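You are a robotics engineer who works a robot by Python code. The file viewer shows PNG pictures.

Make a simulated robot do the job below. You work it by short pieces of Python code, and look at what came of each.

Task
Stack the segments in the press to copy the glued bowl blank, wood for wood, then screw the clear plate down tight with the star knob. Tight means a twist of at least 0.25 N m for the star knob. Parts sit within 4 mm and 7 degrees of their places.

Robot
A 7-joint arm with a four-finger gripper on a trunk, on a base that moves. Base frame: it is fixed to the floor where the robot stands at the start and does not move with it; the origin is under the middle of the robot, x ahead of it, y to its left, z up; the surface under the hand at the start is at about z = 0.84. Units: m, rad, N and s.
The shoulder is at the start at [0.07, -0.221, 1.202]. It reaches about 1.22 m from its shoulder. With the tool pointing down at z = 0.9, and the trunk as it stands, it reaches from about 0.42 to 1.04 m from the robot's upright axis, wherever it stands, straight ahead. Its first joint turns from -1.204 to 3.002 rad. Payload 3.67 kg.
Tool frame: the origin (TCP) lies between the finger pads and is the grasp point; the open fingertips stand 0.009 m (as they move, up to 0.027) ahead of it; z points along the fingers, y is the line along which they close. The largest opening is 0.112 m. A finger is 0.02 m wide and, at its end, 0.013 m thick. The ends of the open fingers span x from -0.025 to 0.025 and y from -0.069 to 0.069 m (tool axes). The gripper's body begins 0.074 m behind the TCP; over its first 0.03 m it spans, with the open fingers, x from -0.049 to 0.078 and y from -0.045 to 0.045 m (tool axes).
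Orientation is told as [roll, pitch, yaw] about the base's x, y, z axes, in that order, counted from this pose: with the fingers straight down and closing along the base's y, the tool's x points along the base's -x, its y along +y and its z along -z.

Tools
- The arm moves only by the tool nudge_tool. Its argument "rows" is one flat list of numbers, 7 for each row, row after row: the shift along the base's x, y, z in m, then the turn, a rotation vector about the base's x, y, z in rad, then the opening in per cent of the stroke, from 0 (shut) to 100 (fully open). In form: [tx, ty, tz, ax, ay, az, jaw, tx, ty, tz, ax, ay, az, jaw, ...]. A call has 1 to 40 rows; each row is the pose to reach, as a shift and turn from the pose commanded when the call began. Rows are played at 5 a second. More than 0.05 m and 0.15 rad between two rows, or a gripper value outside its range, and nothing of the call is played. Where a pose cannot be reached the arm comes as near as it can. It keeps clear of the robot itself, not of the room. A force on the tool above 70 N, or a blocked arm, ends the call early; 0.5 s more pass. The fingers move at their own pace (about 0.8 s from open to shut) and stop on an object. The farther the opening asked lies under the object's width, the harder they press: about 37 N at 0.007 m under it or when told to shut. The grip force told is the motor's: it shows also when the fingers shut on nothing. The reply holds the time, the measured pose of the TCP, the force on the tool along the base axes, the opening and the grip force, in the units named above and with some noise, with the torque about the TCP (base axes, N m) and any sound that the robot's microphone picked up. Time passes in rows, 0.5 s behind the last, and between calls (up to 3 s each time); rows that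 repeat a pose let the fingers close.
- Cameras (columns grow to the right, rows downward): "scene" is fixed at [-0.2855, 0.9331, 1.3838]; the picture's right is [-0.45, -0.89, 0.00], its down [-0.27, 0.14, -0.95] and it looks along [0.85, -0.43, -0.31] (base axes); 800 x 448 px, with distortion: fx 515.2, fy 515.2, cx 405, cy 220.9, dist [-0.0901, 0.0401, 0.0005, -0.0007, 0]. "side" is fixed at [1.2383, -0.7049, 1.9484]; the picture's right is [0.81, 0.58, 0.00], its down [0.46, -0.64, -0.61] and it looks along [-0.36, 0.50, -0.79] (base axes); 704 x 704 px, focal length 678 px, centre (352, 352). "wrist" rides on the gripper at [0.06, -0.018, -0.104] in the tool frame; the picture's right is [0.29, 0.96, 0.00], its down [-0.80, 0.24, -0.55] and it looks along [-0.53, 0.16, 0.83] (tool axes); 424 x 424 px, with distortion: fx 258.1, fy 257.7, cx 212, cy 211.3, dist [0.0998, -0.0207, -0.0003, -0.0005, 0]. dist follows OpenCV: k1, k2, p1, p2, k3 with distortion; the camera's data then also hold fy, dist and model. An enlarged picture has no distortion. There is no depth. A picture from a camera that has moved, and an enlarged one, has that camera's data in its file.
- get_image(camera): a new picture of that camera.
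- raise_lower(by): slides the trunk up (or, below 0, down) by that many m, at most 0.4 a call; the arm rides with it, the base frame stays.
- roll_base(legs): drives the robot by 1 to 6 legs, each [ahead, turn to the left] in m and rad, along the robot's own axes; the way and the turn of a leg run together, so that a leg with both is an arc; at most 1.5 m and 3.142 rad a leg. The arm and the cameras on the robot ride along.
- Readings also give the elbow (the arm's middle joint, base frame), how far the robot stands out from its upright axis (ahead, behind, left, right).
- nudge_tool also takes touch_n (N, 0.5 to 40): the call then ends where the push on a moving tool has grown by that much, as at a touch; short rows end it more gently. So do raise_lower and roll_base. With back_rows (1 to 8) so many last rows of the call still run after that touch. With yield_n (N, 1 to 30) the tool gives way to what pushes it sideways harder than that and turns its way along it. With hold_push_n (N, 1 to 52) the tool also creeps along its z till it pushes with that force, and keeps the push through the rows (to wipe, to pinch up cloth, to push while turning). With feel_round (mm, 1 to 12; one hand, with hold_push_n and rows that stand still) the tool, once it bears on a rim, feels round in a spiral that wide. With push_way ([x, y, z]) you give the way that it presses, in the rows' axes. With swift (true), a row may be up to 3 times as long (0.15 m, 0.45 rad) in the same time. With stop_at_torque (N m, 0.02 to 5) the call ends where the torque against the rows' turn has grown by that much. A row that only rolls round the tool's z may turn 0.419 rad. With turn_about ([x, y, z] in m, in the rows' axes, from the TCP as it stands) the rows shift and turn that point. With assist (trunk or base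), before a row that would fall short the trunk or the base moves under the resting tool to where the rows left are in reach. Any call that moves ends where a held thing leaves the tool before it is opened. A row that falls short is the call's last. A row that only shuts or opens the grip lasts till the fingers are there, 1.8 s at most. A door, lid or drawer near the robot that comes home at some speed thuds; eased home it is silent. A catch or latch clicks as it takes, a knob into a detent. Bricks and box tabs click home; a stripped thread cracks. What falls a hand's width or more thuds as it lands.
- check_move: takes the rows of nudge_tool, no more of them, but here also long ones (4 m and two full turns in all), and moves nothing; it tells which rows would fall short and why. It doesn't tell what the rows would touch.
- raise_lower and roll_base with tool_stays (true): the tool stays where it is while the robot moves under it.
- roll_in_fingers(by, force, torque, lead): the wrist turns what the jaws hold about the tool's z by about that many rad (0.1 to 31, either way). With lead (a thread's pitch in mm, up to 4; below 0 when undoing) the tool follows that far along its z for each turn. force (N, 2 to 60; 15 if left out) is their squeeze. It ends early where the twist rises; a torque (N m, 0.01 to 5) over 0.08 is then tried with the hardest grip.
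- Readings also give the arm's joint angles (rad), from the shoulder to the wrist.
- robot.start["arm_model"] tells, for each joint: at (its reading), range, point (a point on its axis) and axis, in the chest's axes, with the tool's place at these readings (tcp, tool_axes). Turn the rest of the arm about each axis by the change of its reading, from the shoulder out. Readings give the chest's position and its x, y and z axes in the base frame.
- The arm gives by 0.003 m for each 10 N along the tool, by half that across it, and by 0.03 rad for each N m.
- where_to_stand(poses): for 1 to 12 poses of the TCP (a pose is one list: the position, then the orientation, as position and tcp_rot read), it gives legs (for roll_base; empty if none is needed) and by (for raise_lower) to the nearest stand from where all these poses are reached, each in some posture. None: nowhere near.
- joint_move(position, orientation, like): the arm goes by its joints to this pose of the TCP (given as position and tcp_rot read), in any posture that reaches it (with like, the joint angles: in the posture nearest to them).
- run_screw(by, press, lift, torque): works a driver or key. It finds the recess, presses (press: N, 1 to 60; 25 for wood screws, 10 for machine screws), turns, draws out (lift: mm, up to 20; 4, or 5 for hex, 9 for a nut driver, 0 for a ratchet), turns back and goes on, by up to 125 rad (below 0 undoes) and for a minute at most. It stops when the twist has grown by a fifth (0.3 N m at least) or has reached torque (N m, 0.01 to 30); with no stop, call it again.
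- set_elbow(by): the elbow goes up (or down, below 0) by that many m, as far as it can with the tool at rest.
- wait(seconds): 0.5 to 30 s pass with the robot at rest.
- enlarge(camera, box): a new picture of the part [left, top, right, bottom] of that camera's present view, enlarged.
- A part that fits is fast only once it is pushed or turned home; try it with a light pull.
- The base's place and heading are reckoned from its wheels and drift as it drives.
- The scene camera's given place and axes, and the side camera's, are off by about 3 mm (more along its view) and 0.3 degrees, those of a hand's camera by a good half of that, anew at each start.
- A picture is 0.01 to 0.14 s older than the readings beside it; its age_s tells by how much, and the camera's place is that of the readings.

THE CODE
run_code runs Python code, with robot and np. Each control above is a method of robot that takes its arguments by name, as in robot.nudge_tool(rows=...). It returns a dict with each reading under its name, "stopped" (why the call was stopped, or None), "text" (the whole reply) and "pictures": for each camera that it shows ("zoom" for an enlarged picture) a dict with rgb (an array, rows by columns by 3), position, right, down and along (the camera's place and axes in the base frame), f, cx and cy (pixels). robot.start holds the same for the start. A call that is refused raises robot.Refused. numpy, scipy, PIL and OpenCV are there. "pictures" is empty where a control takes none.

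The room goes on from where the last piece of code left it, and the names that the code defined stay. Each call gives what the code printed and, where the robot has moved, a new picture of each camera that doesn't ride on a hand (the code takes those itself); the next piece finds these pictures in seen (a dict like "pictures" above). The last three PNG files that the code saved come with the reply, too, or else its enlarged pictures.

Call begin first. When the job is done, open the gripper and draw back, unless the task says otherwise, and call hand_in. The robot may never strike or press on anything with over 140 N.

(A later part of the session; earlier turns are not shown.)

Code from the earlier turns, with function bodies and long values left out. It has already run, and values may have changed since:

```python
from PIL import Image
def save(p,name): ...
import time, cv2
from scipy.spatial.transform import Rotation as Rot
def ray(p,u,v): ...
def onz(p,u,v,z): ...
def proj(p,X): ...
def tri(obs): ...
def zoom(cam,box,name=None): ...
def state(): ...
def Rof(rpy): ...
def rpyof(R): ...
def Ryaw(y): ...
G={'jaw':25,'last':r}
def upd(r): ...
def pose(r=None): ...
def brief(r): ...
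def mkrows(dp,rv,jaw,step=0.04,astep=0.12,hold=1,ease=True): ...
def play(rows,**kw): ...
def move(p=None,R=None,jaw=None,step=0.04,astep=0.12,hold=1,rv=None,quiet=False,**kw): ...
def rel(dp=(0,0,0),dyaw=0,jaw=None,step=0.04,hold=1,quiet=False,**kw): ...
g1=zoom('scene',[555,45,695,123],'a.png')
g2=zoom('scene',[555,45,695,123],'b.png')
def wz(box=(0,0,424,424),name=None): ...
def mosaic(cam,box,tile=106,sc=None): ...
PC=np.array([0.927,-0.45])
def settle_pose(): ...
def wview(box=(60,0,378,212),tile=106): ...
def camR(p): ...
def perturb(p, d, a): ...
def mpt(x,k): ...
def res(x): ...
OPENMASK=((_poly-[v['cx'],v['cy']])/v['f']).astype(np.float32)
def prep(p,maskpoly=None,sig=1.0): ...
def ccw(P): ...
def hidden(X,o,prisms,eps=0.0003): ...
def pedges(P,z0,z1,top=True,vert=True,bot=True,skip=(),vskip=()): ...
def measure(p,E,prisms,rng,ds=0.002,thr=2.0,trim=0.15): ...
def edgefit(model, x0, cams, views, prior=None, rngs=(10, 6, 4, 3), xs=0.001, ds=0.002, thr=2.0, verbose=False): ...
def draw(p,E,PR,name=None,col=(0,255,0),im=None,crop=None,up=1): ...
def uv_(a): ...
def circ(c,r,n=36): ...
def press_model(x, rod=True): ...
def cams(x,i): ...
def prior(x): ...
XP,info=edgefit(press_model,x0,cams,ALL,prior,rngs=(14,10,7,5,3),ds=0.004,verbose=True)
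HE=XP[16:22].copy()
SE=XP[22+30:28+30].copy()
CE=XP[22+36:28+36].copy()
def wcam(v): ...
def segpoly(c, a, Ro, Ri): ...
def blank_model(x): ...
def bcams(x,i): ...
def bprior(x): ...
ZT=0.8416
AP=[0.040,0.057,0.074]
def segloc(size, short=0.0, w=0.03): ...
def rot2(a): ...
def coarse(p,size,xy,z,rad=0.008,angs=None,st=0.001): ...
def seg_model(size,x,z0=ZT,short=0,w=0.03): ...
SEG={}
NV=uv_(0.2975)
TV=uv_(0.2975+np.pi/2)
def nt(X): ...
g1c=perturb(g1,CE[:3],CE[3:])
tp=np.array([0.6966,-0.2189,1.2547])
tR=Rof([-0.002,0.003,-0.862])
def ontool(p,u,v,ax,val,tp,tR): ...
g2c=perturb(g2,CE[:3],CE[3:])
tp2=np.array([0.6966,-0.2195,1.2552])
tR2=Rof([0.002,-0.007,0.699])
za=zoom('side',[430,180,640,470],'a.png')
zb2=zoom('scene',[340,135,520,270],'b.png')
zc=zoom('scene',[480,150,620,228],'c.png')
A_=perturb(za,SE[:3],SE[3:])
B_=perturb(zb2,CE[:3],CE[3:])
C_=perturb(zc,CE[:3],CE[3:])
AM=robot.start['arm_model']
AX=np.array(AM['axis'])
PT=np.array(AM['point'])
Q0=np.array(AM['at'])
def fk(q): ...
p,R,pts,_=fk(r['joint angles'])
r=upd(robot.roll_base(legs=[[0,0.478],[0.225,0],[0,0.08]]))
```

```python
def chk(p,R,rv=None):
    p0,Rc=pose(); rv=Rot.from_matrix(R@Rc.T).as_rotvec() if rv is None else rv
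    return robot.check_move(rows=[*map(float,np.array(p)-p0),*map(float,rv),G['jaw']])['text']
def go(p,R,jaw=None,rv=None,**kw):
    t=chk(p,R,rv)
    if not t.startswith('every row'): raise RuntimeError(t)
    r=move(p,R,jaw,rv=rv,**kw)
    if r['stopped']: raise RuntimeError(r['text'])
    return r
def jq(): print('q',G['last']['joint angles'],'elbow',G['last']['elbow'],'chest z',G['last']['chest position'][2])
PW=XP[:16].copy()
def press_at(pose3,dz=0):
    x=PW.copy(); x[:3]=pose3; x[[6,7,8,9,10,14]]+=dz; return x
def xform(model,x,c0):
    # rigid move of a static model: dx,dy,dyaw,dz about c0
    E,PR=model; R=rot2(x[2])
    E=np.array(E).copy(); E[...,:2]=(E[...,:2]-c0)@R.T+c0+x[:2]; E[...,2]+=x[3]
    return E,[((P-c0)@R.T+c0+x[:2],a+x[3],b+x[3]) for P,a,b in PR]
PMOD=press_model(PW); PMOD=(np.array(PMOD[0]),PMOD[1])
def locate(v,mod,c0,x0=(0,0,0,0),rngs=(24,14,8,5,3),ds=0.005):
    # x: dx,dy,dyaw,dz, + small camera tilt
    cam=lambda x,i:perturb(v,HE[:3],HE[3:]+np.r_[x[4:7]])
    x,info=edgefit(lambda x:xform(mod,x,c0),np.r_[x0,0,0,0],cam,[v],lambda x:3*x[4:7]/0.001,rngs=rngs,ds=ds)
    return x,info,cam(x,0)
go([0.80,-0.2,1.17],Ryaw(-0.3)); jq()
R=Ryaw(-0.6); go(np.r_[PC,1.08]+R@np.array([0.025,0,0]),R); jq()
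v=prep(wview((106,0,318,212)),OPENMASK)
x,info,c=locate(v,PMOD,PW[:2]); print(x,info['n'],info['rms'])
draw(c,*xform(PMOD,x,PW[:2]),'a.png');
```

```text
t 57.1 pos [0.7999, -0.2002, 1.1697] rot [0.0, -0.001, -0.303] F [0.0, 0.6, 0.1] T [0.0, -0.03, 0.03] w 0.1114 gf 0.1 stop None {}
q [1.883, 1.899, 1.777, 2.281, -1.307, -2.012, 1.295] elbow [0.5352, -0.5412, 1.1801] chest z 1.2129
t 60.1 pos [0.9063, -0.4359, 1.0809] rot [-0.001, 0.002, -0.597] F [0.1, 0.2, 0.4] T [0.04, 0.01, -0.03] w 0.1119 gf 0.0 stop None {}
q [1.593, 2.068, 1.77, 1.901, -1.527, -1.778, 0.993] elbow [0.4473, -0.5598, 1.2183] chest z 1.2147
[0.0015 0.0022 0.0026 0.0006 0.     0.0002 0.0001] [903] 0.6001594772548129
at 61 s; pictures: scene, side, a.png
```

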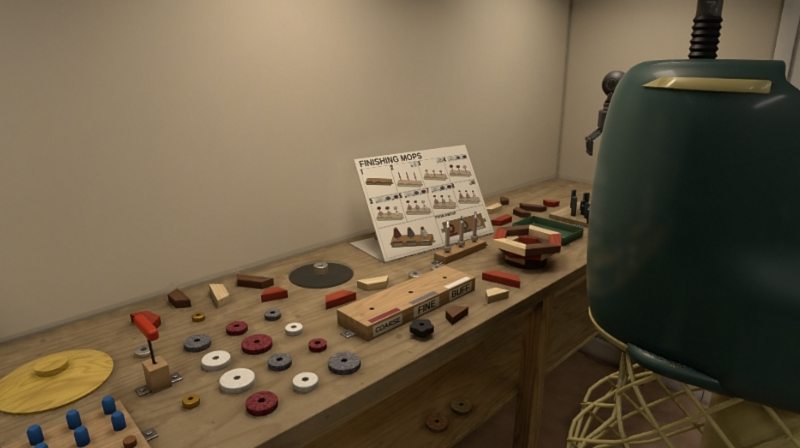

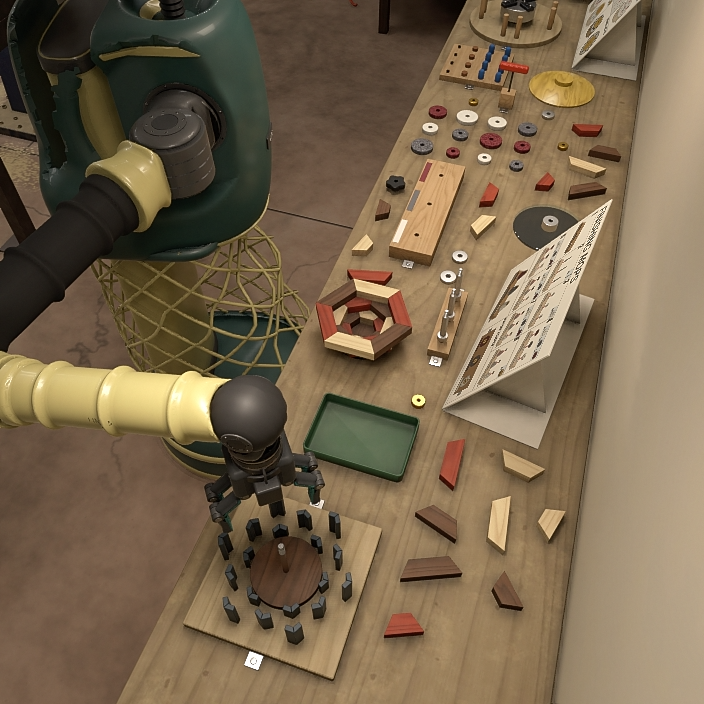

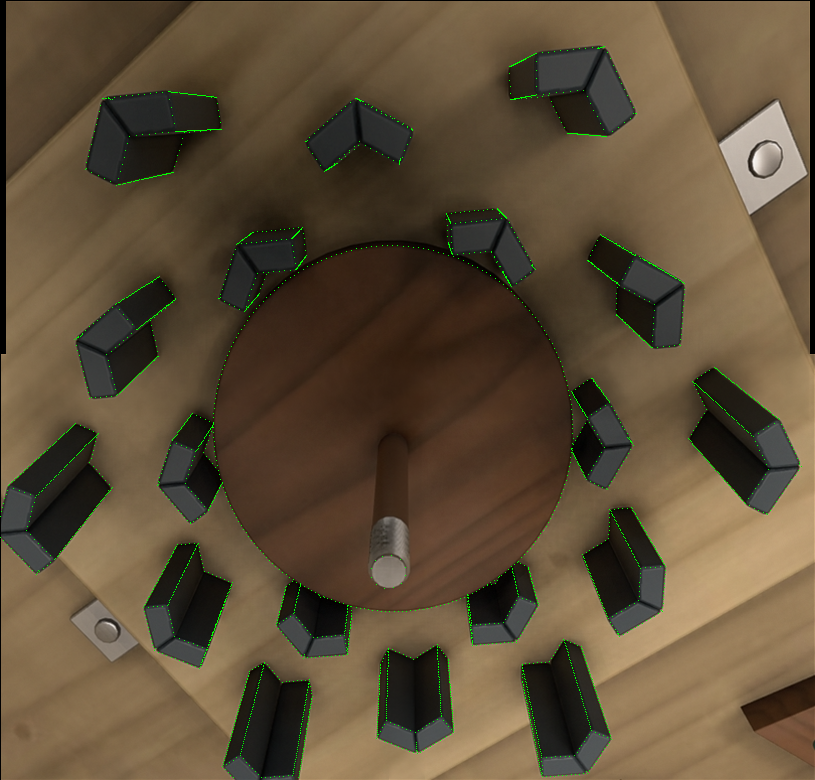

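```python
DR=x[:4].copy()
r=upd(robot.set_elbow(by=0.35)); print(r['text'])
```

```text
t: 64.8
position: [0.9061, -0.4362, 1.0802]
tcp_rot: [0.001, 0.004, -0.597]
force: [0.3, 0.5, 0.0]
ft_torque: [0.0, 0.02, -0.03]
gripper_width: 0.1119
grip_force: 0.1
joint angles: [0.267, 2.409, 2.1, 1.841, -0.759, -0.93, 0.574]
elbow: [0.5037, -0.4034, 1.5678]
trunk travel left (down, up): [-0.66, 0.18]
robot x, y, heading: [0.2029, 0.1034, 0.563]
stands out: [0.392, 0.28, 0.3, 0.901]
chest position: [0.1994, 0.1038, 1.2116]
chest axes: [[0.8468, 0.5319, 0.0], [-0.5319, 0.8468, 0.0012], [0.0006, -0.0011, 1.0]]
at 65 s; pictures: scene, side
```

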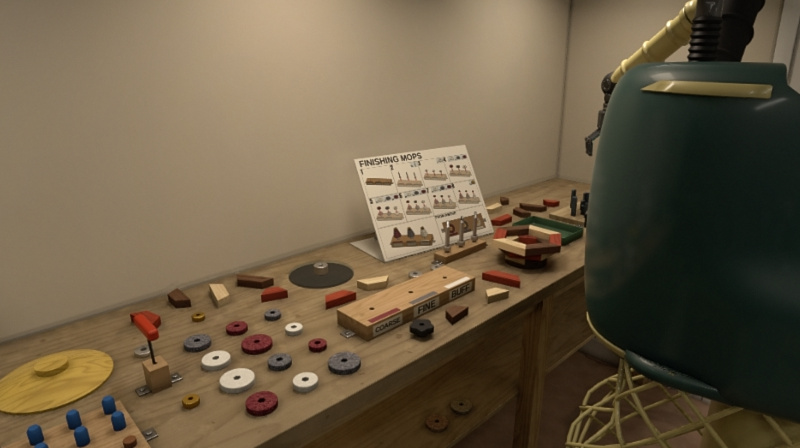

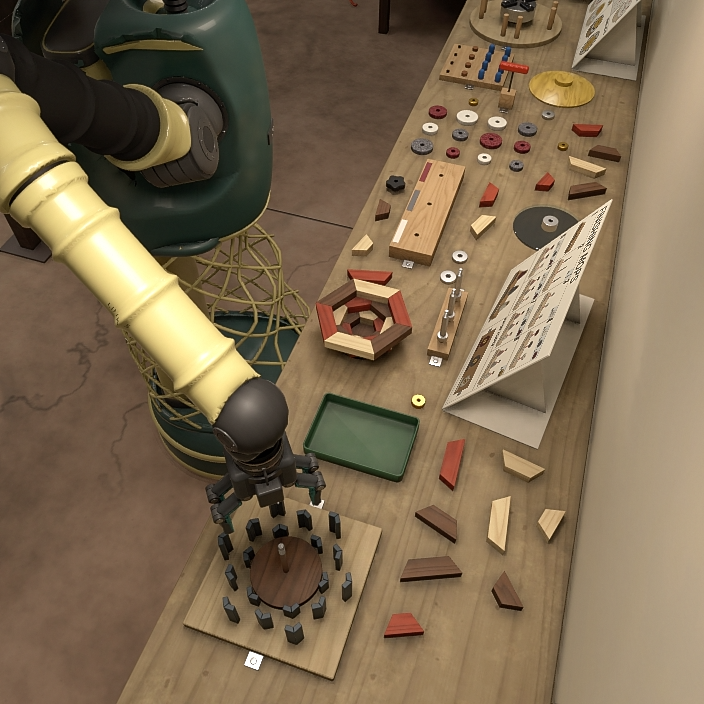

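```python
r=upd(robot.raise_lower(by=0.10,tool_stays=True)); brief(r); jq()
def w2o(xy,a=0):
    return rot2(DR[2])@(np.array(xy)-PW[:2])+PW[:2]+DR[:2], a+DR[2]
def slot(ring,deg,off=0.0):
    a=PW[2]+np.radians(deg); return w2o(PW[:2]+(AP[ring]+off)*uv_(a),a)
def wrap(a): return (a+np.pi)%(2*np.pi)-np.pi
def J(w): return (w-0.0005)/0.00112
xy,a=slot(0,90,0.004); R=Ryaw(a-np.pi/2)
go(np.r_[xy,1.03],R,jaw=J(0.030)); jq()
move(np.r_[xy,0.99],R)
r=move(np.r_[xy,0.935],R,touch_n=3); jq()
v=wview((0,0,424,318)); save(v,'a.png')
zoom('side',[200,420,380,600],'b.png');
```

```text
t 67.1 pos [0.9075, -0.4366, 1.0791] rot [0.002, 0.007, -0.599] F [0.2, 0.0, -0.6] T [-0.03, -0.02, 0.0] w 0.1114 gf 0.2 stop None {}
q [0.201, 2.313, 2.056, 1.876, -0.834, -0.768, 0.635] elbow [0.5499, -0.4152, 1.6331] chest z 1.3105
t 70.1 pos [0.9154, -0.4062, 1.03] rot [0.0, -0.01, 0.298] F [0.8, 0.0, 0.2] T [0.02, 0.04, -0.02] w 0.0295 gf 0.1 stop None {}
q [0.319, 2.199, 2.056, 1.923, -1.098, -0.792, -0.019] elbow [0.549, -0.4538, 1.5834] chest z 1.3127
t 71.5 pos [0.916, -0.4085, 0.9908] rot [0.001, 0.005, 0.3] F [-1.0, 0.8, 0.0] T [0.0, -0.04, 0.0] w 0.0295 gf 0.0 stop None {}
t 74.8 pos [0.9143, -0.4063, 0.9354] rot [-0.001, 0.004, 0.3] F [0.6, -0.2, -0.4] T [0.05, -0.02, 0.0] w 0.0295 gf 0.1 stop None {}
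q [0.239, 2.066, 2.028, 1.883, -1.213, -0.689, 0.065] elbow [0.5949, -0.4651, 1.5273] chest z 1.3147
at 75 s; pictures: scene, side, a.png, b.png
```

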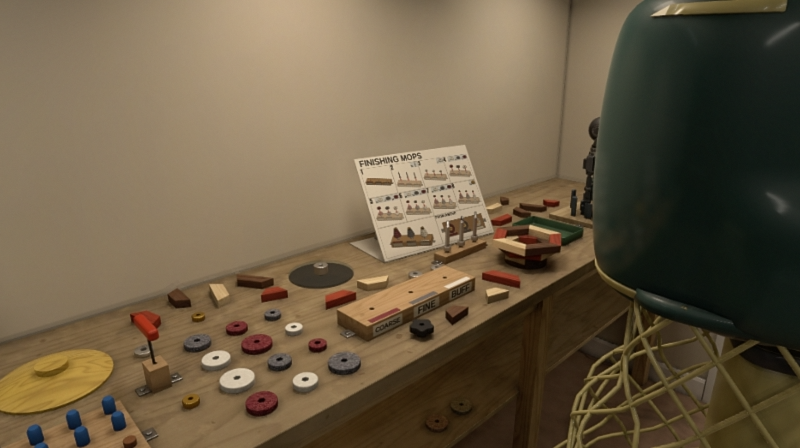

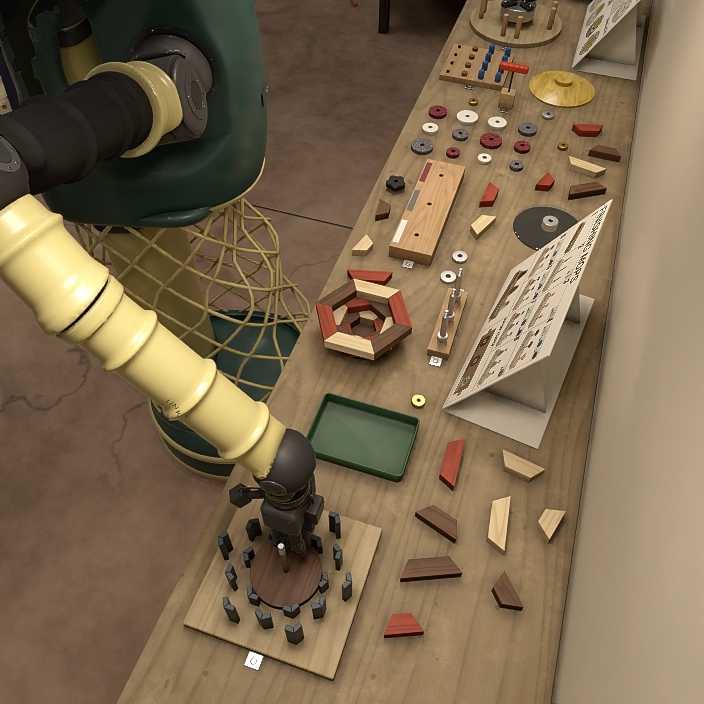

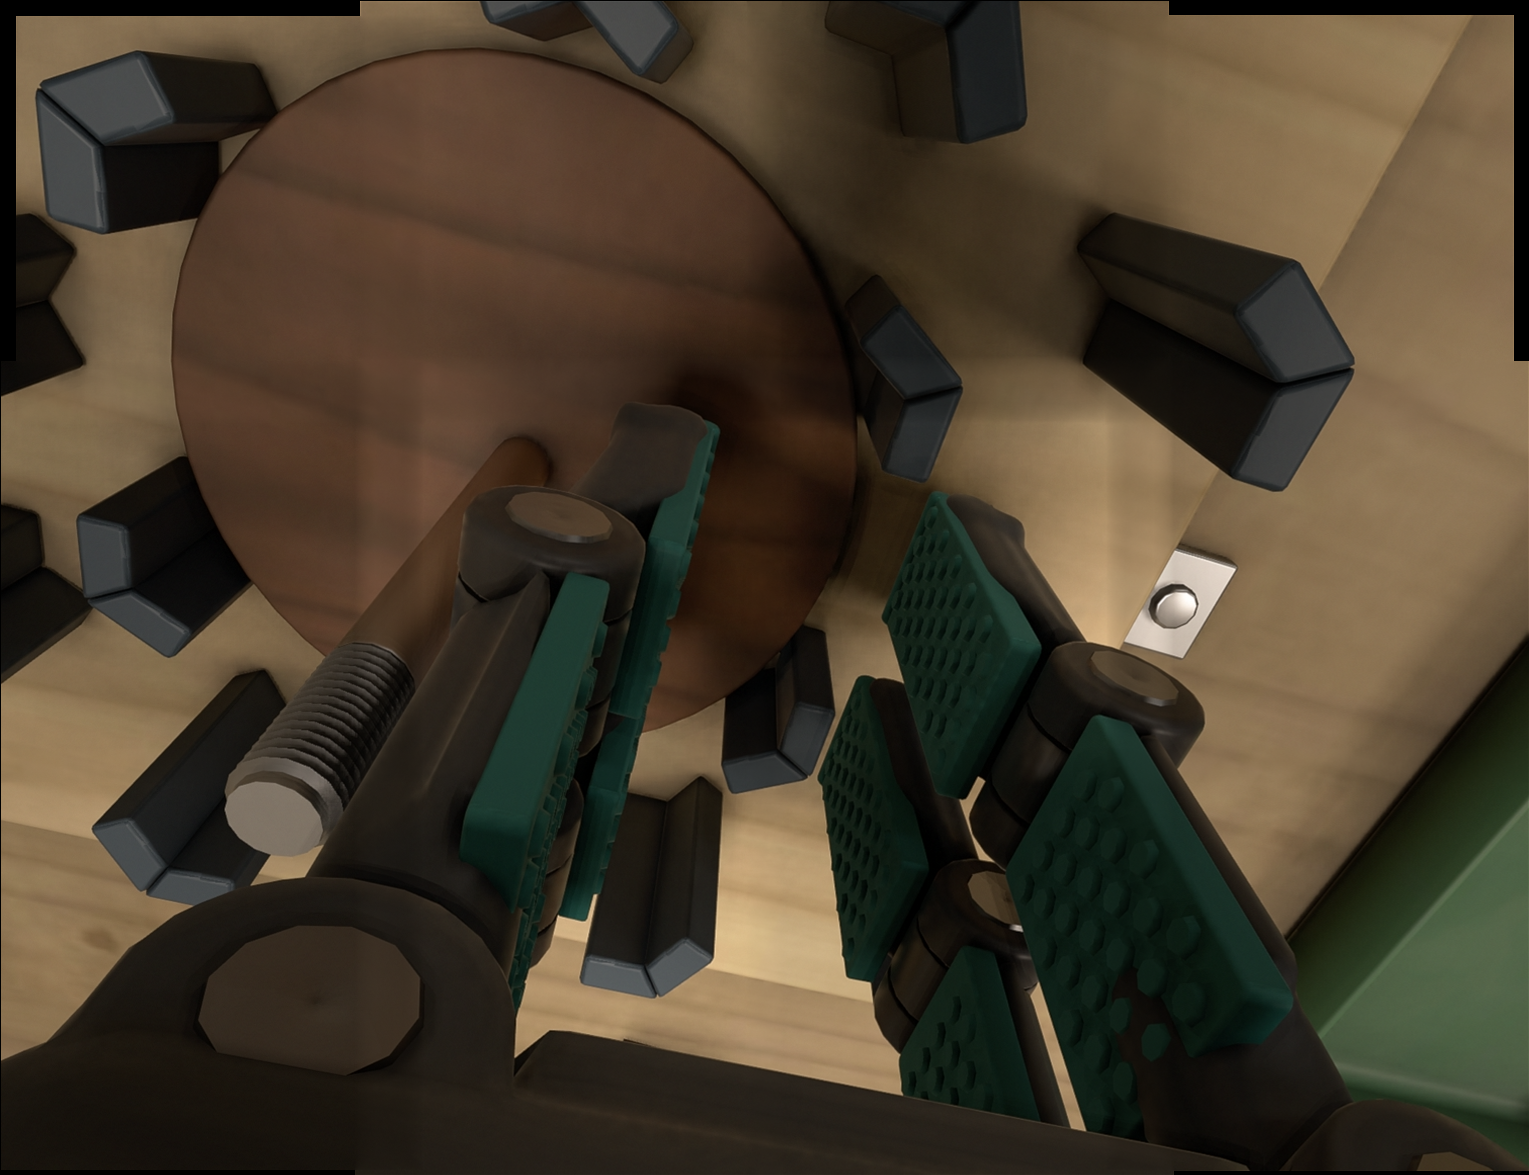

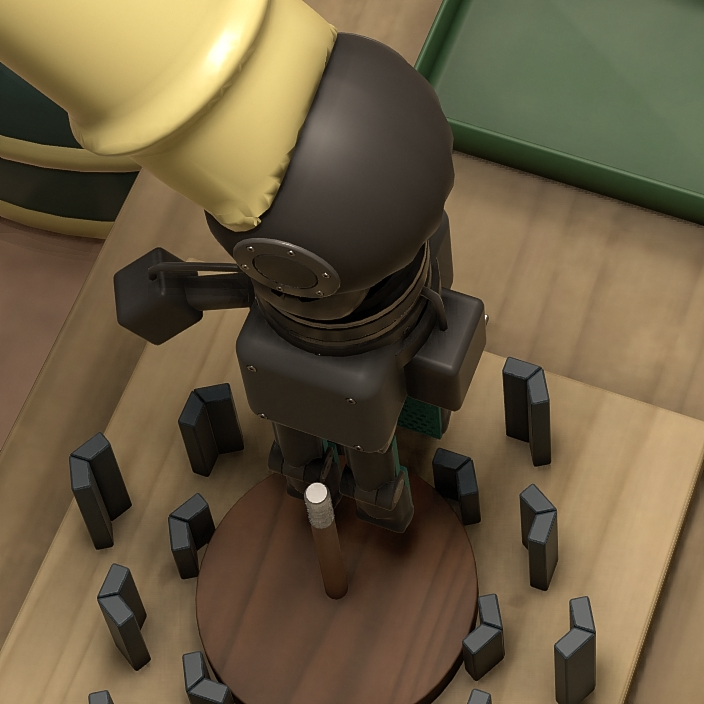

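```python
_pl=np.array([(0,1035),(45,1035),(110,950),(200,895),(305,872),(220,850),(218,780),(345,640),(440,520),(470,485),(575,485),(615,398),(725,415),(690,600),(640,760),(595,925),(560,930),(525,1010),(525,1040),(555,1025),(895,1085),(895,1045),(868,985),(840,980),(812,775),(855,670),(895,670),(878,620),(928,485),(1025,510),(1088,635),(1160,645),(1210,705),(1205,765),(1305,965),(1350,1095),(1440,1095),(1700,1200),(1700,1600),(-300,1600)],float)
SHUTMASK=((_pl-[v['cx'],v['cy']])/v['f']).astype(np.float32)
CAMT=np.array([0.06,-0.018,-0.104])
ax_=np.array([[0.2886,0.9574,0],[-0.7975,0.2404,-0.5533],[-0.5297,0.1597,0.833]]).T
u_,_,vt_=np.linalg.svd(ax_); CAMR=u_@vt_
def campose():
    p=zoom('wrist',[150,50,250,150]); R=camR(p)@CAMR.T
    return np.array(p['position'])-R@CAMT,R
for i in range(6):
    r=upd(robot.wait(seconds=0.5)); p,R=campose(); print(r['position'],r['tcp_rot'],p,rpyof(R),r['force'],r['mean force'])
for d in [(0.0005,0,0)]*4+[(-0.0005,0,0)]*4+[(0,0.0005,0)]*4+[(0,-0.0005,0)]*4:
    r=rel(d,quiet=True); p,R=campose(); print(d,r['position'],r['tcp_rot'],p,rpyof(R))
```

```text
[0.9146, -0.4058, 0.9357] [-0.001, 0.004, 0.3] [ 0.9151 -0.4054  0.9348] [0.0001 0.003  0.2978] [-0.1, -0.2, 0.2] [0.13, -0.19, 0.17]
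[0.9146, -0.4059, 0.9357] [-0.001, 0.004, 0.3] [ 0.9151 -0.4055  0.9348] [0.0002 0.003  0.2978] [-0.1, -0.2, 0.3] [0.58, -0.38, -0.31]
[0.9147, -0.406, 0.9356] [-0.001, 0.004, 0.3] [ 0.9152 -0.4056  0.9347] [0.0002 0.003  0.2977] [-0.2, -0.3, 0.4] [0.01, -0.2, 0.26]
[0.9147, -0.406, 0.9356] [-0.001, 0.004, 0.3] [ 0.9152 -0.4056  0.9347] [0.0003 0.003  0.2977] [-0.3, -0.3, -0.3] [-0.16, 0.29, 0.22]
[0.9147, -0.406, 0.9356] [-0.001, 0.004, 0.3] [ 0.9152 -0.4056  0.9347] [0.0002 0.003  0.2977] [0.9, 0.0, 0.1] [-0.02, -0.22, 0.1]
[0.9147, -0.406, 0.9356] [-0.001, 0.004, 0.3] [ 0.9152 -0.4056  0.9347] [0.0002 0.003  0.2977] [-0.3, -0.2, 0.1] [0.26, -0.44, 0.54]
(0.0005, 0, 0) [0.9163, -0.406, 0.9347] [-0.001, 0.005, 0.3] [ 0.9179 -0.4066  0.9352] [0.0005 0.0033 0.2996]
(0.0005, 0, 0) [0.9163, -0.4072, 0.9354] [-0.001, 0.004, 0.3] [ 0.9189 -0.4069  0.9342] [0.0006 0.0032 0.2969]
(0.0005, 0, 0) [0.9163, -0.4073, 0.9355] [-0.001, 0.004, 0.3] [ 0.9189 -0.407   0.9343] [0.0004 0.0031 0.2969]
(0.0005, 0, 0) [0.9184, -0.4072, 0.9344] [-0.001, 0.005, 0.3] [ 0.918  -0.4068  0.9344] [0.0017 0.0035 0.2977]
(-0.0005, 0, 0) [0.9184, -0.4072, 0.9344] [-0.001, 0.004, 0.3] [ 0.918  -0.4069  0.9344] [0.0017 0.0032 0.2975]
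(-0.0005, 0, 0) [0.9164, -0.4074, 0.9352] [-0.001, 0.004, 0.3] [ 0.9184 -0.4062  0.9346] [0.0001 0.0026 0.2985]
(-0.0005, 0, 0) [0.9153, -0.4063, 0.9342] [-0.001, 0.004, 0.3] [ 0.9179 -0.4063  0.9338] [0.0016 0.0037 0.2982]
(-0.0005, 0, 0) [0.9152, -0.4063, 0.9342] [-0.001, 0.004, 0.3] [ 0.9179 -0.4064  0.9338] [0.0017 0.0039 0.2983]
(0, 0.0005, 0) [0.9154, -0.4075, 0.9355] [-0.001, 0.004, 0.3] [ 0.9163 -0.4057  0.9339] [0.0014 0.0035 0.2968]
(0, 0.0005, 0) [0.9157, -0.4072, 0.9356] [-0.001, 0.004, 0.3] [ 0.9166 -0.4054  0.934 ] [0.0015 0.0037 0.2968]
(0, 0.0005, 0) [0.9157, -0.4064, 0.9348] [-0.001, 0.004, 0.3] [ 0.9165 -0.4055  0.9349] [0.0004 0.0045 0.2983]
(0, 0.0005, 0) [0.9163, -0.4038, 0.9354] [-0.001, 0.004, 0.3] [ 0.9169 -0.4042  0.9348] [-0.0001  0.0037  0.2973]
(0, -0.0005, 0) [0.915, -0.4054, 0.9356] [-0.001, 0.004, 0.3] [ 0.9167 -0.4047  0.9339] [-0.0008  0.0037  0.2968]
(0, -0.0005, 0) [0.9157, -0.406, 0.9349] [-0.001, 0.004, 0.3] [ 0.9149 -0.4069  0.9353] [0.0026 0.0026 0.2986]
(0, -0.0005, 0) [0.9164, -0.4065, 0.9355] [-0.001, 0.004, 0.3] [ 0.9163 -0.4075  0.9345] [-0.0005  0.0049  0.2978]
(0, -0.0005, 0) [0.9173, -0.4068, 0.9353] [-0.001, 0.004, 0.3] [ 0.9162 -0.4062  0.9346] [0.0011 0.0032 0.2979]
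at 88 s; pictures: scene, side, 225_zoom.png, 227_zoom.png, 229_zoom.png
```

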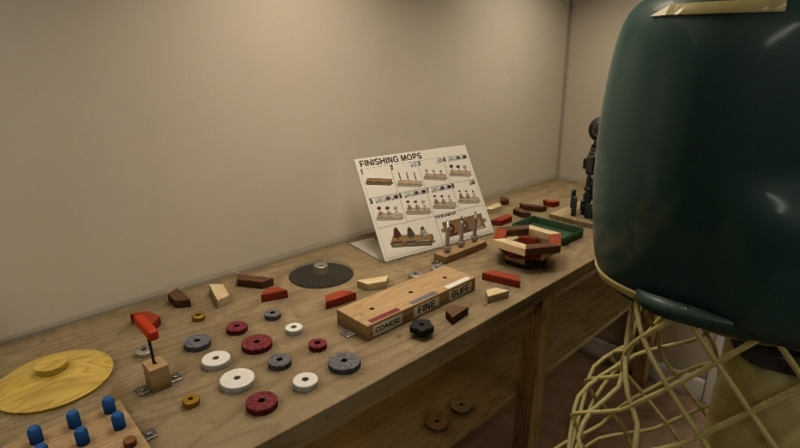

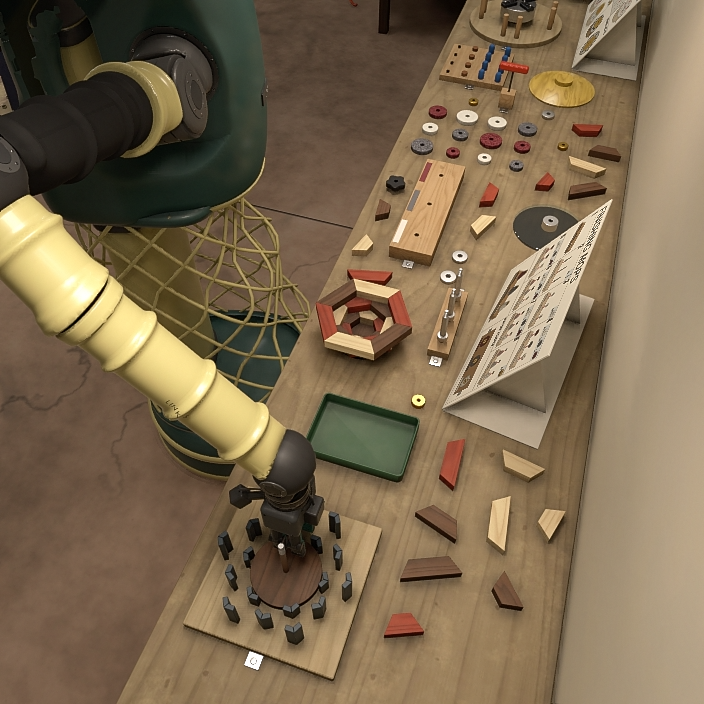

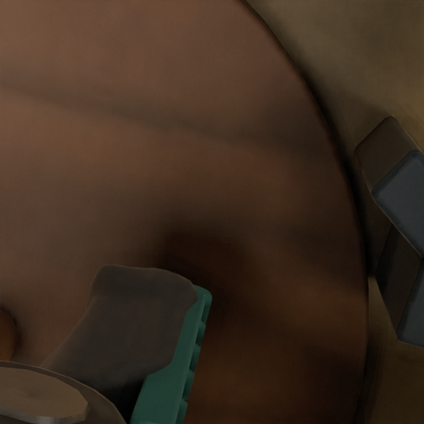

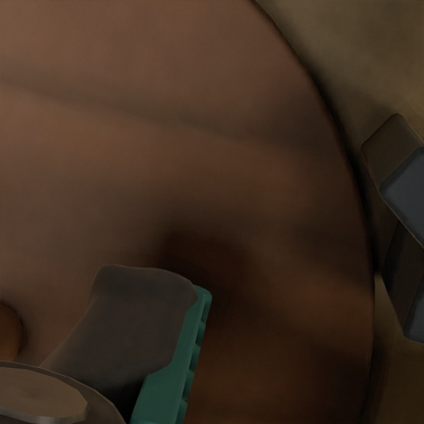

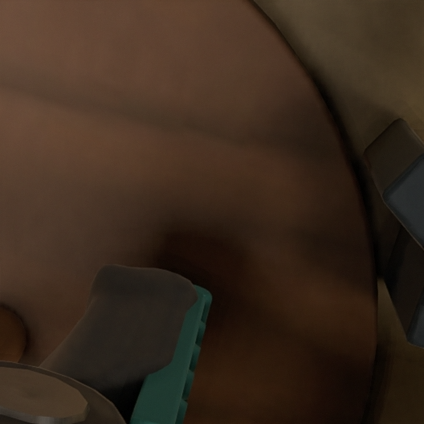

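```python
def cam_in_w(v):
    # camera data moved from the odometry frame to the press (start) frame
    q=wcam(v); Rz=np.eye(3); Rz[:2,:2]=rot2(-DR[2]); c0=np.r_[PW[:2],0]
    q['position']=Rz@(q['position']-c0-np.r_[DR[:2],DR[3]])+c0
    for k in('right','down','along'): q[k]=Rz@q[k]
    return q
_HR=CAMR@Rot.from_rotvec(HE[3:]).as_matrix(); _HT=CAMT+CAMR@HE[:3]
def tool_of(c):
    R=camR(c)@_HR.T; return np.array(c['position'])-R@_HT,R
def cam_tool(v):
    q=dict(v); q['position']=_HT.copy(); q['right'],q['down'],q['along']=_HR.T; return q
def camfit(c,E,PR,rngs=(20,12,6,3),ds=0.003,sp=0.0015,sa=0.002):
    piv=tool_of(c)[0]
    def cam(x,i):
        q=dict(c); Rr=Rot.from_rotvec(x[3:]).as_matrix(); q['position']=piv+Rr@(c['position']-piv)+x[:3]
        for k in('right','down','along'): q[k]=Rr@c[k]
        return q
    x,info=edgefit(lambda x:(E,PR),np.zeros(6),cam,[c],lambda x:np.r_[x[:3]/sp,x[3:]/sa],rngs=rngs,ds=ds)
    info['x']=x
    return cam(x,0),info
def shot(box=(0,0,424,284),tile=142,mask=None):
    return prep(mosaic('wrist',box,tile),SHUTMASK if mask is None else mask)
for d in [(0,0,0),(0.0005,0,0),(0.0005,0,0),(0.0005,0,0),(-0.0005,0,0),(-0.0005,0,0),(0,0.0005,0),(0,0.0005,0),(0,-0.0005,0),(0,0,-0.005)]:
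    t0=time.time(); r=rel(d,quiet=True,hold=2); v=shot(); c,info=camfit(cam_in_w(v),*PMOD); p,R=tool_of(c)
    print(d,(p*1000).round(2),rpyof(R),info['n'],round(info['rms'],2),info['x'],round(time.time()-t0,1))
draw(c,*PMOD,'a.png');
```

```text
(0, 0, 0) [ 914.73 -409.65  934.58] [0.0028 0.0023 0.2966] [607] 0.64 [-0.0002 -0.0013  0.0005  0.0019 -0.0002  0.0013] 5.3
(0.0005, 0, 0) [ 914.66 -409.65  934.61] [0.0026 0.0022 0.2966] [606] 0.65 [-0.0002 -0.0013  0.0005  0.0019 -0.0004  0.0013] 5.2
(0.0005, 0, 0) [ 915.81 -409.77  934.63] [0.0027 0.0024 0.2968] [606] 0.66 [-0.0004 -0.0017  0.0007  0.0028 -0.0009  0.0002] 4.8
(0.0005, 0, 0) [ 916.11 -409.62  934.66] [0.0021 0.0022 0.2965] [601] 0.66 [-0.0004 -0.0016  0.0007  0.0025 -0.0012  0.0001] 4.5
(-0.0005, 0, 0) [ 916.04 -409.58  934.67] [0.0023 0.0022 0.2966] [605] 0.66 [-0.0004 -0.0017  0.0007  0.0027 -0.0011  0.0001] 4.9
(-0.0005, 0, 0) [ 914.88 -409.83  933.73] [0.002  0.0023 0.2966] [607] 0.65 [-0.0009  0.0003  0.0011  0.0033  0.0003  0.0005] 5.2
(0, 0.0005, 0) [ 915.38 -409.33  934.09] [0.0024 0.0023 0.2968] [606] 0.66 [-0.0011 -0.0013  0.0017  0.0029 -0.0006 -0.0007] 4.4
(0, 0.0005, 0) [ 914.73 -408.62  934.24] [0.0022 0.0021 0.2966] [599] 0.65 [-0.0006 -0.0015  0.0002  0.0026  0.0006  0.0019] 4.1
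(0, -0.0005, 0) [ 914.71 -408.61  934.21] [0.0023 0.0022 0.2966] [596] 0.65 [-0.0007 -0.0015  0.0002  0.0026  0.0006  0.0019] 4.7
(0, 0, -0.005) [ 915.17 -409.46  929.  ] [0.0025 0.0022 0.2967] [588] 0.66 [-0.001  -0.0009  0.0003  0.0015  0.0015  0.002 ] 5.6
at 95 s; pictures: scene, side, a.png
```

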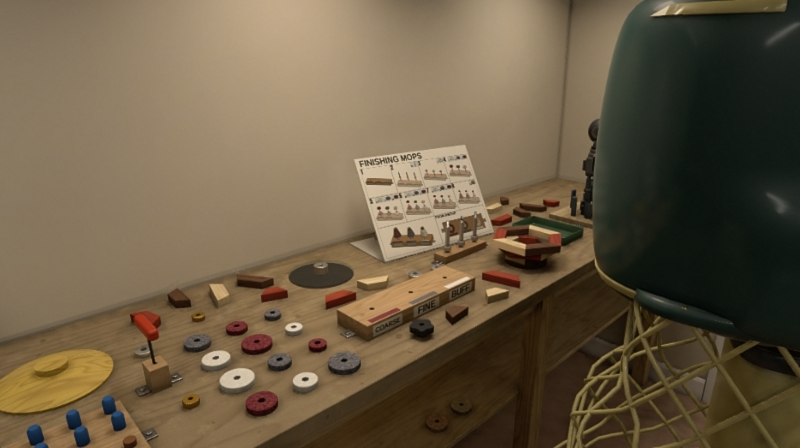

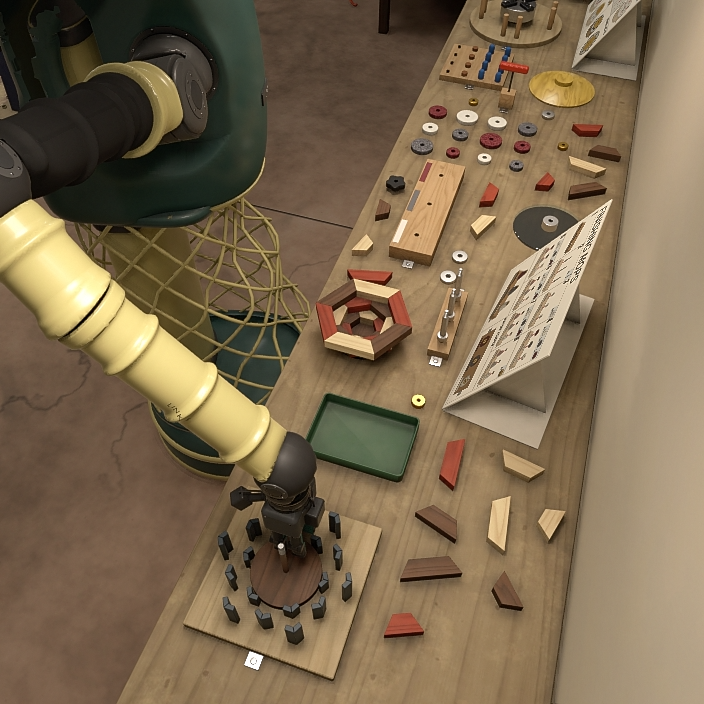

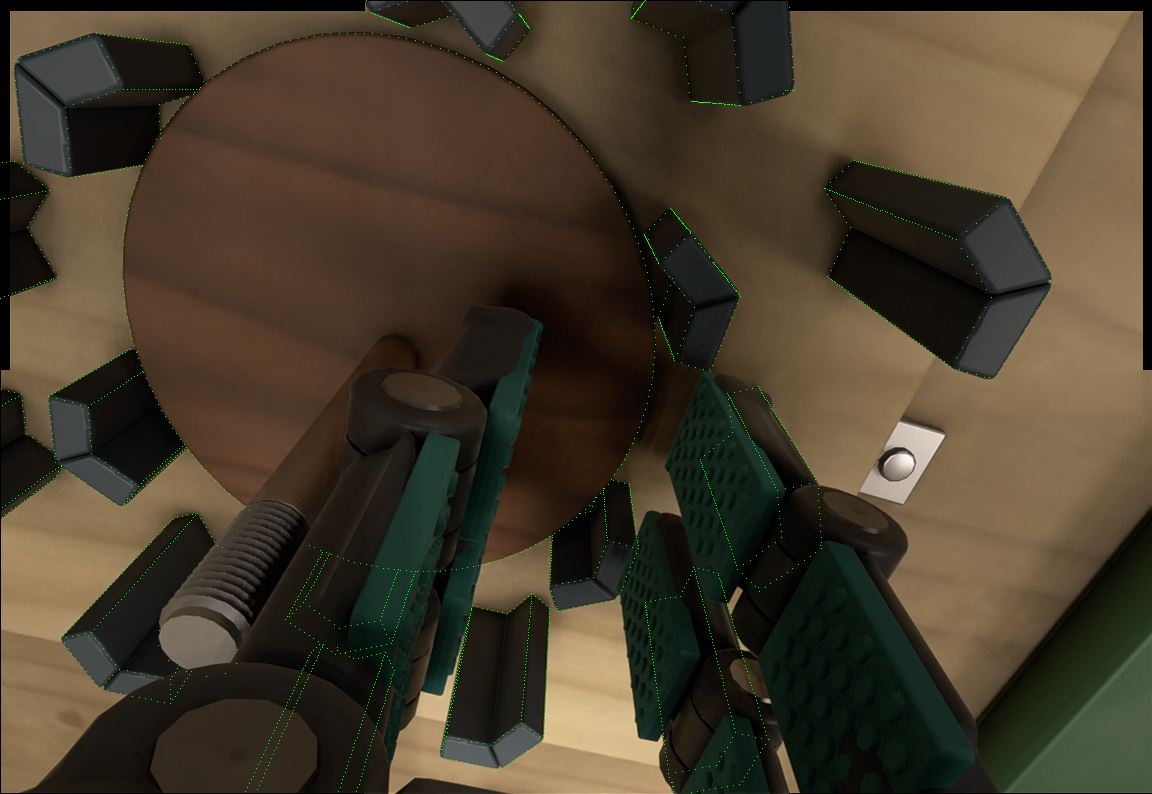

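```python
def wslot(ring,deg,off=0.0):
    a=PW[2]+np.radians(deg); return PW[:2]+(AP[ring]+off)*uv_(a),a
def vis(E=None,PR=None):
    v=shot(); c,info=camfit(cam_in_w(v),*(PMOD if E is None else (E,PR))); return v,c,info
def toslot(p,ring,deg):
    xy,a=wslot(ring,deg); return (np.r_[rot2(-a)@(p[:2]-xy),p[2]]*1000).round(2)
print(toslot(p,0,90))
xy,a=wslot(0,90,0.0005); rel(np.r_[xy-p[:2],0],hold=2)
v,c,info=vis(); p,R=tool_of(c); print(toslot(p,0,90))
r=rel((0,0,-0.02),step=0.001,touch_n=2.5); print(r['text'])
r=upd(robot.wait(seconds=1)); brief(r)
v,c,info=vis(); p,R=tool_of(c); print(toslot(p,0,90)); save(v,'a.png')
```

```text
[  3.52  -0.41 929.  ]
t 95.2 pos [0.9186, -0.4098, 0.9289] rot [0.001, 0.004, 0.3] F [-0.47, -0.04, -0.4] T [-0.01, -0.01, 0.0] w 0.0295 gf 0.0 stop None {}
[  0.41  -0.32 928.88]
t 98.4 pos [0.9175, -0.4077, 0.9201] rot [-0.001, 0.004, 0.3] F [-0.5, -0.2, 0.4] T [0.01, 0.01, -0.02] w 0.0295 gf 0.0 stop stopped in row 13: the force on the tool changed by as much as was asked; the commanded pose now lies on the row's line, as far along as the tool got {}
t: 98.4
position: [0.9175, -0.4077, 0.9201]
tcp_rot: [-0.001, 0.004, 0.3]
force: [-0.5, -0.2, 0.4]
ft_torque: [0.01, 0.01, -0.02]
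gripper_width: 0.0295
grip_force: 0.0
joint angles: [0.239, 2.04, 2.019, 1.866, -1.234, -0.682, 0.073]
elbow: [0.6028, -0.4676, 1.5185]
joints allow a turn about the tool's z of: [4.712, -2.967]
trunk travel left (down, up): [-0.761, 0.079]
robot x, y, heading: [0.203, 0.1034, 0.563]
stands out: [0.398, 0.28, 0.3, 0.871]
chest position: [0.2105, 0.0862, 1.3158]
chest axes: [[0.8468, 0.532, -0.0001], [-0.5319, 0.8466, 0.0166], [0.0089, -0.014, 0.9999]]
stopped in row 13: the force on the tool changed by as much as was asked; the commanded pose now lies on the row's line, as far along as the tool got
t 99.4 pos [0.9176, -0.4078, 0.92] rot [-0.001, 0.004, 0.3] F [0.0, -0.02, -0.02] T [-0.02, -0.01, -0.01] w 0.0295 gf 0.1 stop None {}
[  1.63  -0.64 918.9 ]
at 99 s; pictures: scene, side, a.png
```

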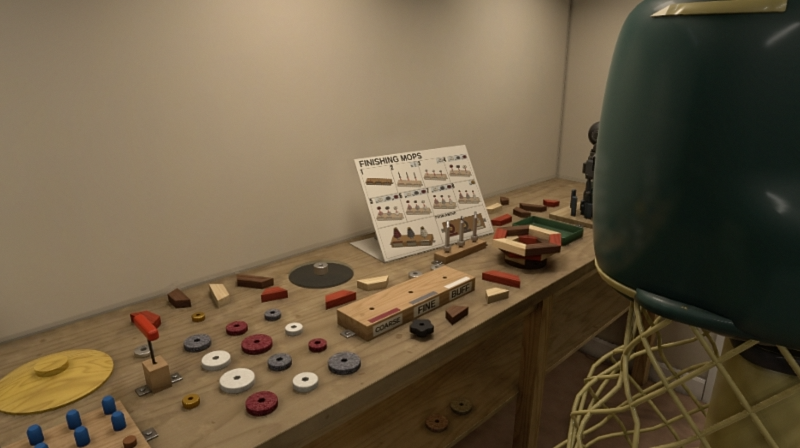

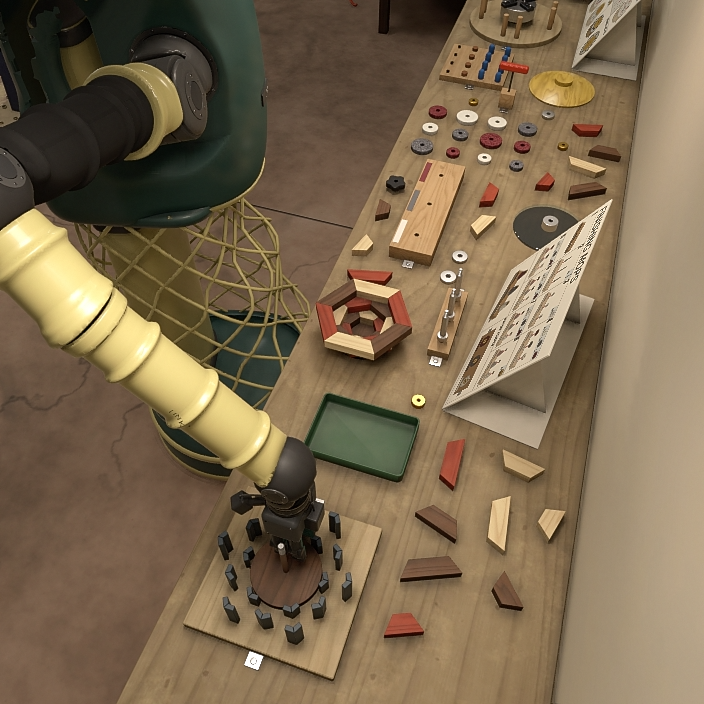

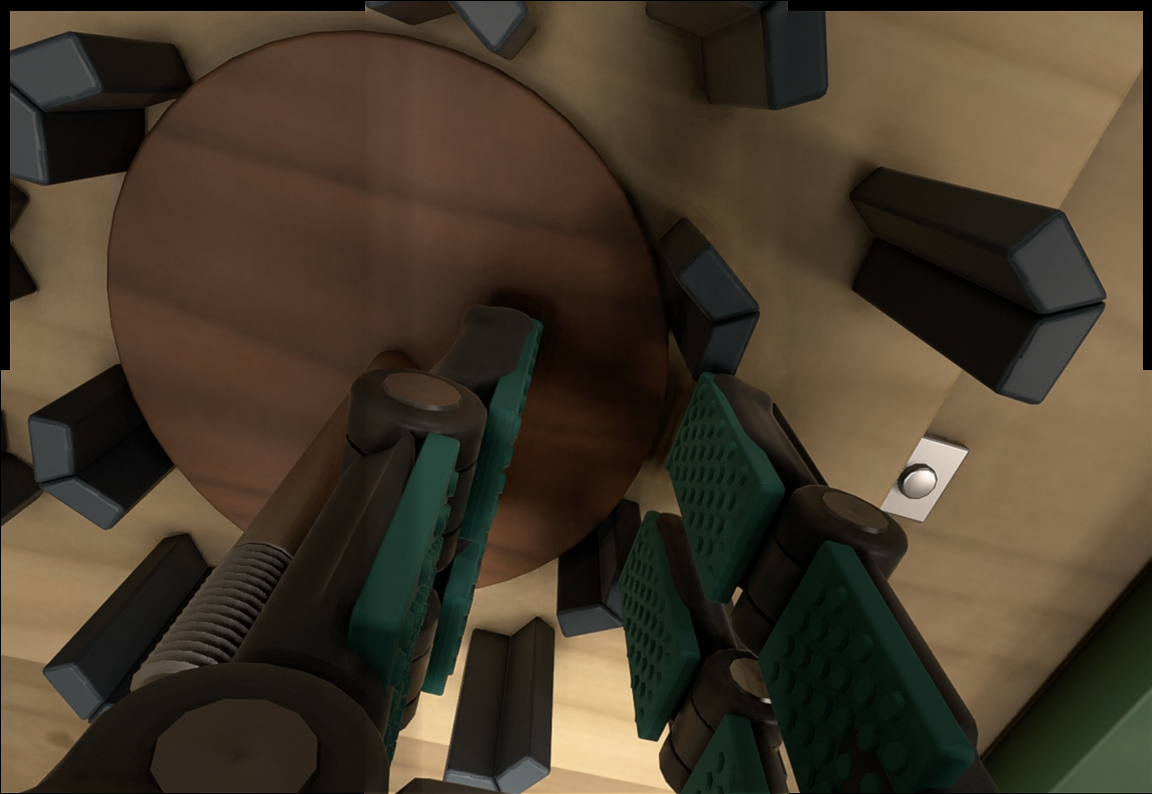

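```python
def F(): return np.array(G['last'].get('mean force',G['last']['force']))
for i in range(6):
    r=rel((0,0,-0.0005),quiet=True,hold=3); v,c,info=vis(); p,R=tool_of(c); print(toslot(p,0,90),F(),r['ft_torque'])
    if F()[2]>5: break
r=rel((0,0,0.003),quiet=True,hold=3); v,c,info=vis(); p,R=tool_of(c); print(toslot(p,0,90),F(),r['ft_torque'])
for w in (0.0335,0.037):
    r=rel((0,0,0),jaw=J(w),quiet=True,hold=4); v,c,info=vis(); p,R=tool_of(c); print(w,r['gripper_width'],toslot(p,0,90),F(),r['ft_torque'])
    if np.linalg.norm(F())>3: break
```

```text
[  1.65  -0.22 918.75] [0.01 0.77 1.08] [0.15, -0.02, 0.06]
[  1.74  -0.15 918.66] [0.29 0.68 3.26] [0.12, -0.09, 0.04]
[  1.66  -0.16 918.65] [-0.03  1.18  3.65] [0.17, -0.05, 0.03]
[  1.6   -0.16 918.59] [-0.7   0.63  7.43] [0.23, -0.03, 0.04]
[  1.46  -0.33 918.68] [-2.01  2.26  3.17] [0.07, 0.0, 0.05]
0.0335 0.0336 [  1.1   -0.04 918.63] [-1.01  1.43  2.66] [0.05, 0.07, 0.03]
at 106 s; pictures: scene, side, 357_zoom.png, 358_zoom.png, 359_zoom.png
```

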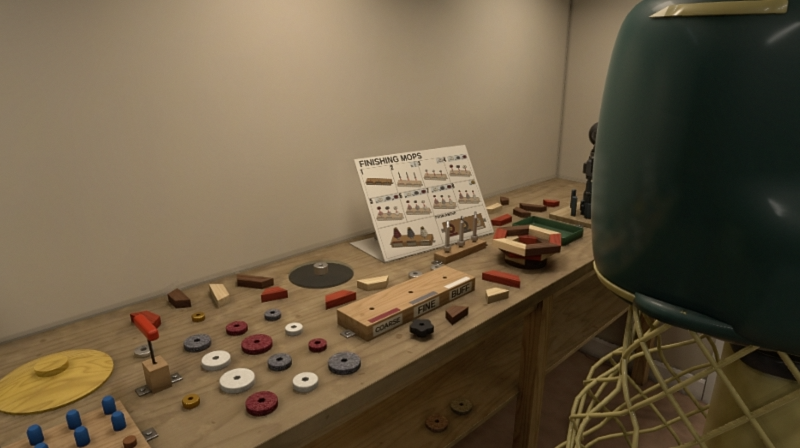

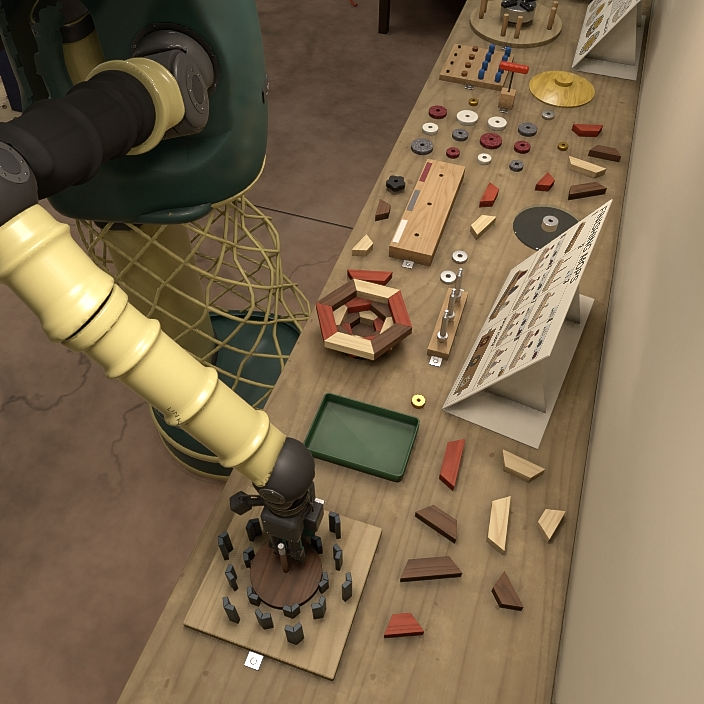

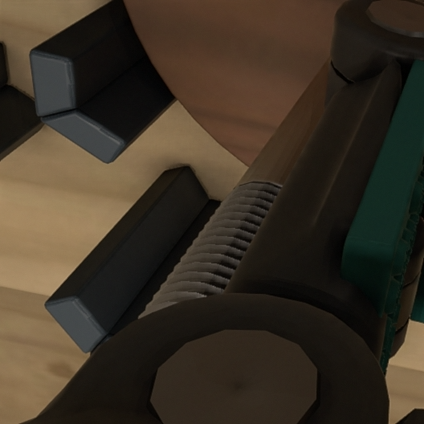

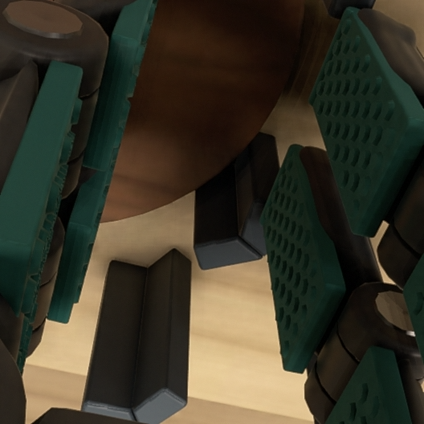

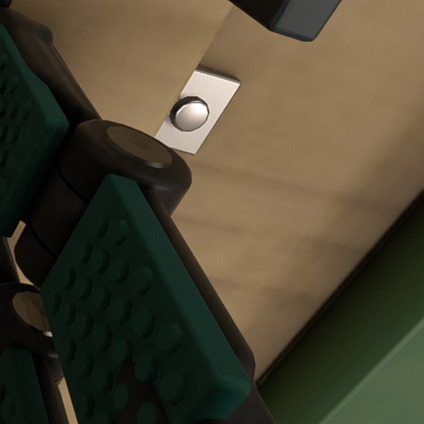

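```python
def rep(tag='',ring=0,deg=90):
    v,c,info=vis(); p,R=tool_of(c); r=G['last']; print(tag,r['gripper_width'],toslot(p,ring,deg),rpyof(R),F(),r['ft_torque']); return p,R
rel((0,0,0.003),quiet=True,hold=3); rep()
for w in (0.037,0.0405,0.044):
    r=rel((0,0,0),jaw=J(w),quiet=True,hold=4); rep(w)
    if np.linalg.norm(F())>2.5: break
rel((0,0,0),jaw=J(0.030),quiet=True,hold=4); rep()
rel(np.r_[0.003*uv_(a),0.004]); rel((0,0,0.11)); jq()
Image.fromarray(np.zeros((8,8,3),np.uint8)).save('a.png')
```

```text
0.0336 [  2.8    0.16 924.21] [ 0.0012 -0.0034  0.3001] [-0.01  0.22  0.23] [0.03, -0.02, 0.03]
0.037 0.0359 [  0.46  -0.66 923.03] [ 0.0019 -0.004   0.3007] [ 0.11 -0.04  0.01] [0.01, 0.02, 0.0]
0.0405 0.0401 [  0.97  -0.29 922.58] [0.0017 0.0008 0.3012] [-0.04 -0.25  0.13] [0.05, 0.01, 0.04]
0.044 0.0428 [  1.12  -0.63 922.76] [0.0033 0.001  0.3019] [0.13 0.21 0.18] [0.01, 0.02, 0.02]
 0.0289 [  0.51  -0.22 922.84] [0.0051 0.0001 0.3022] [0.19 0.09 0.02] [0.01, -0.02, 0.01]
t 113.5 pos [0.9165, -0.4066, 0.9264] rot [0.003, 0.003, 0.303] F [0.0, -0.3, -0.2] T [0.01, 0.02, 0.01] w 0.0289 gf 0.1 stop None {}
t 115.9 pos [0.9163, -0.4103, 1.0356] rot [0.003, 0.003, 0.303] F [-0.4, -1.1, 0.2] T [-0.01, 0.01, 0.0] w 0.0289 gf 0.1 stop None {}
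q [0.347, 2.171, 2.046, 1.878, -1.087, -0.838, -0.056] elbow [0.5503, -0.464, 1.5689] chest z 1.3116
at 116 s; pictures: scene, side, a.png
```

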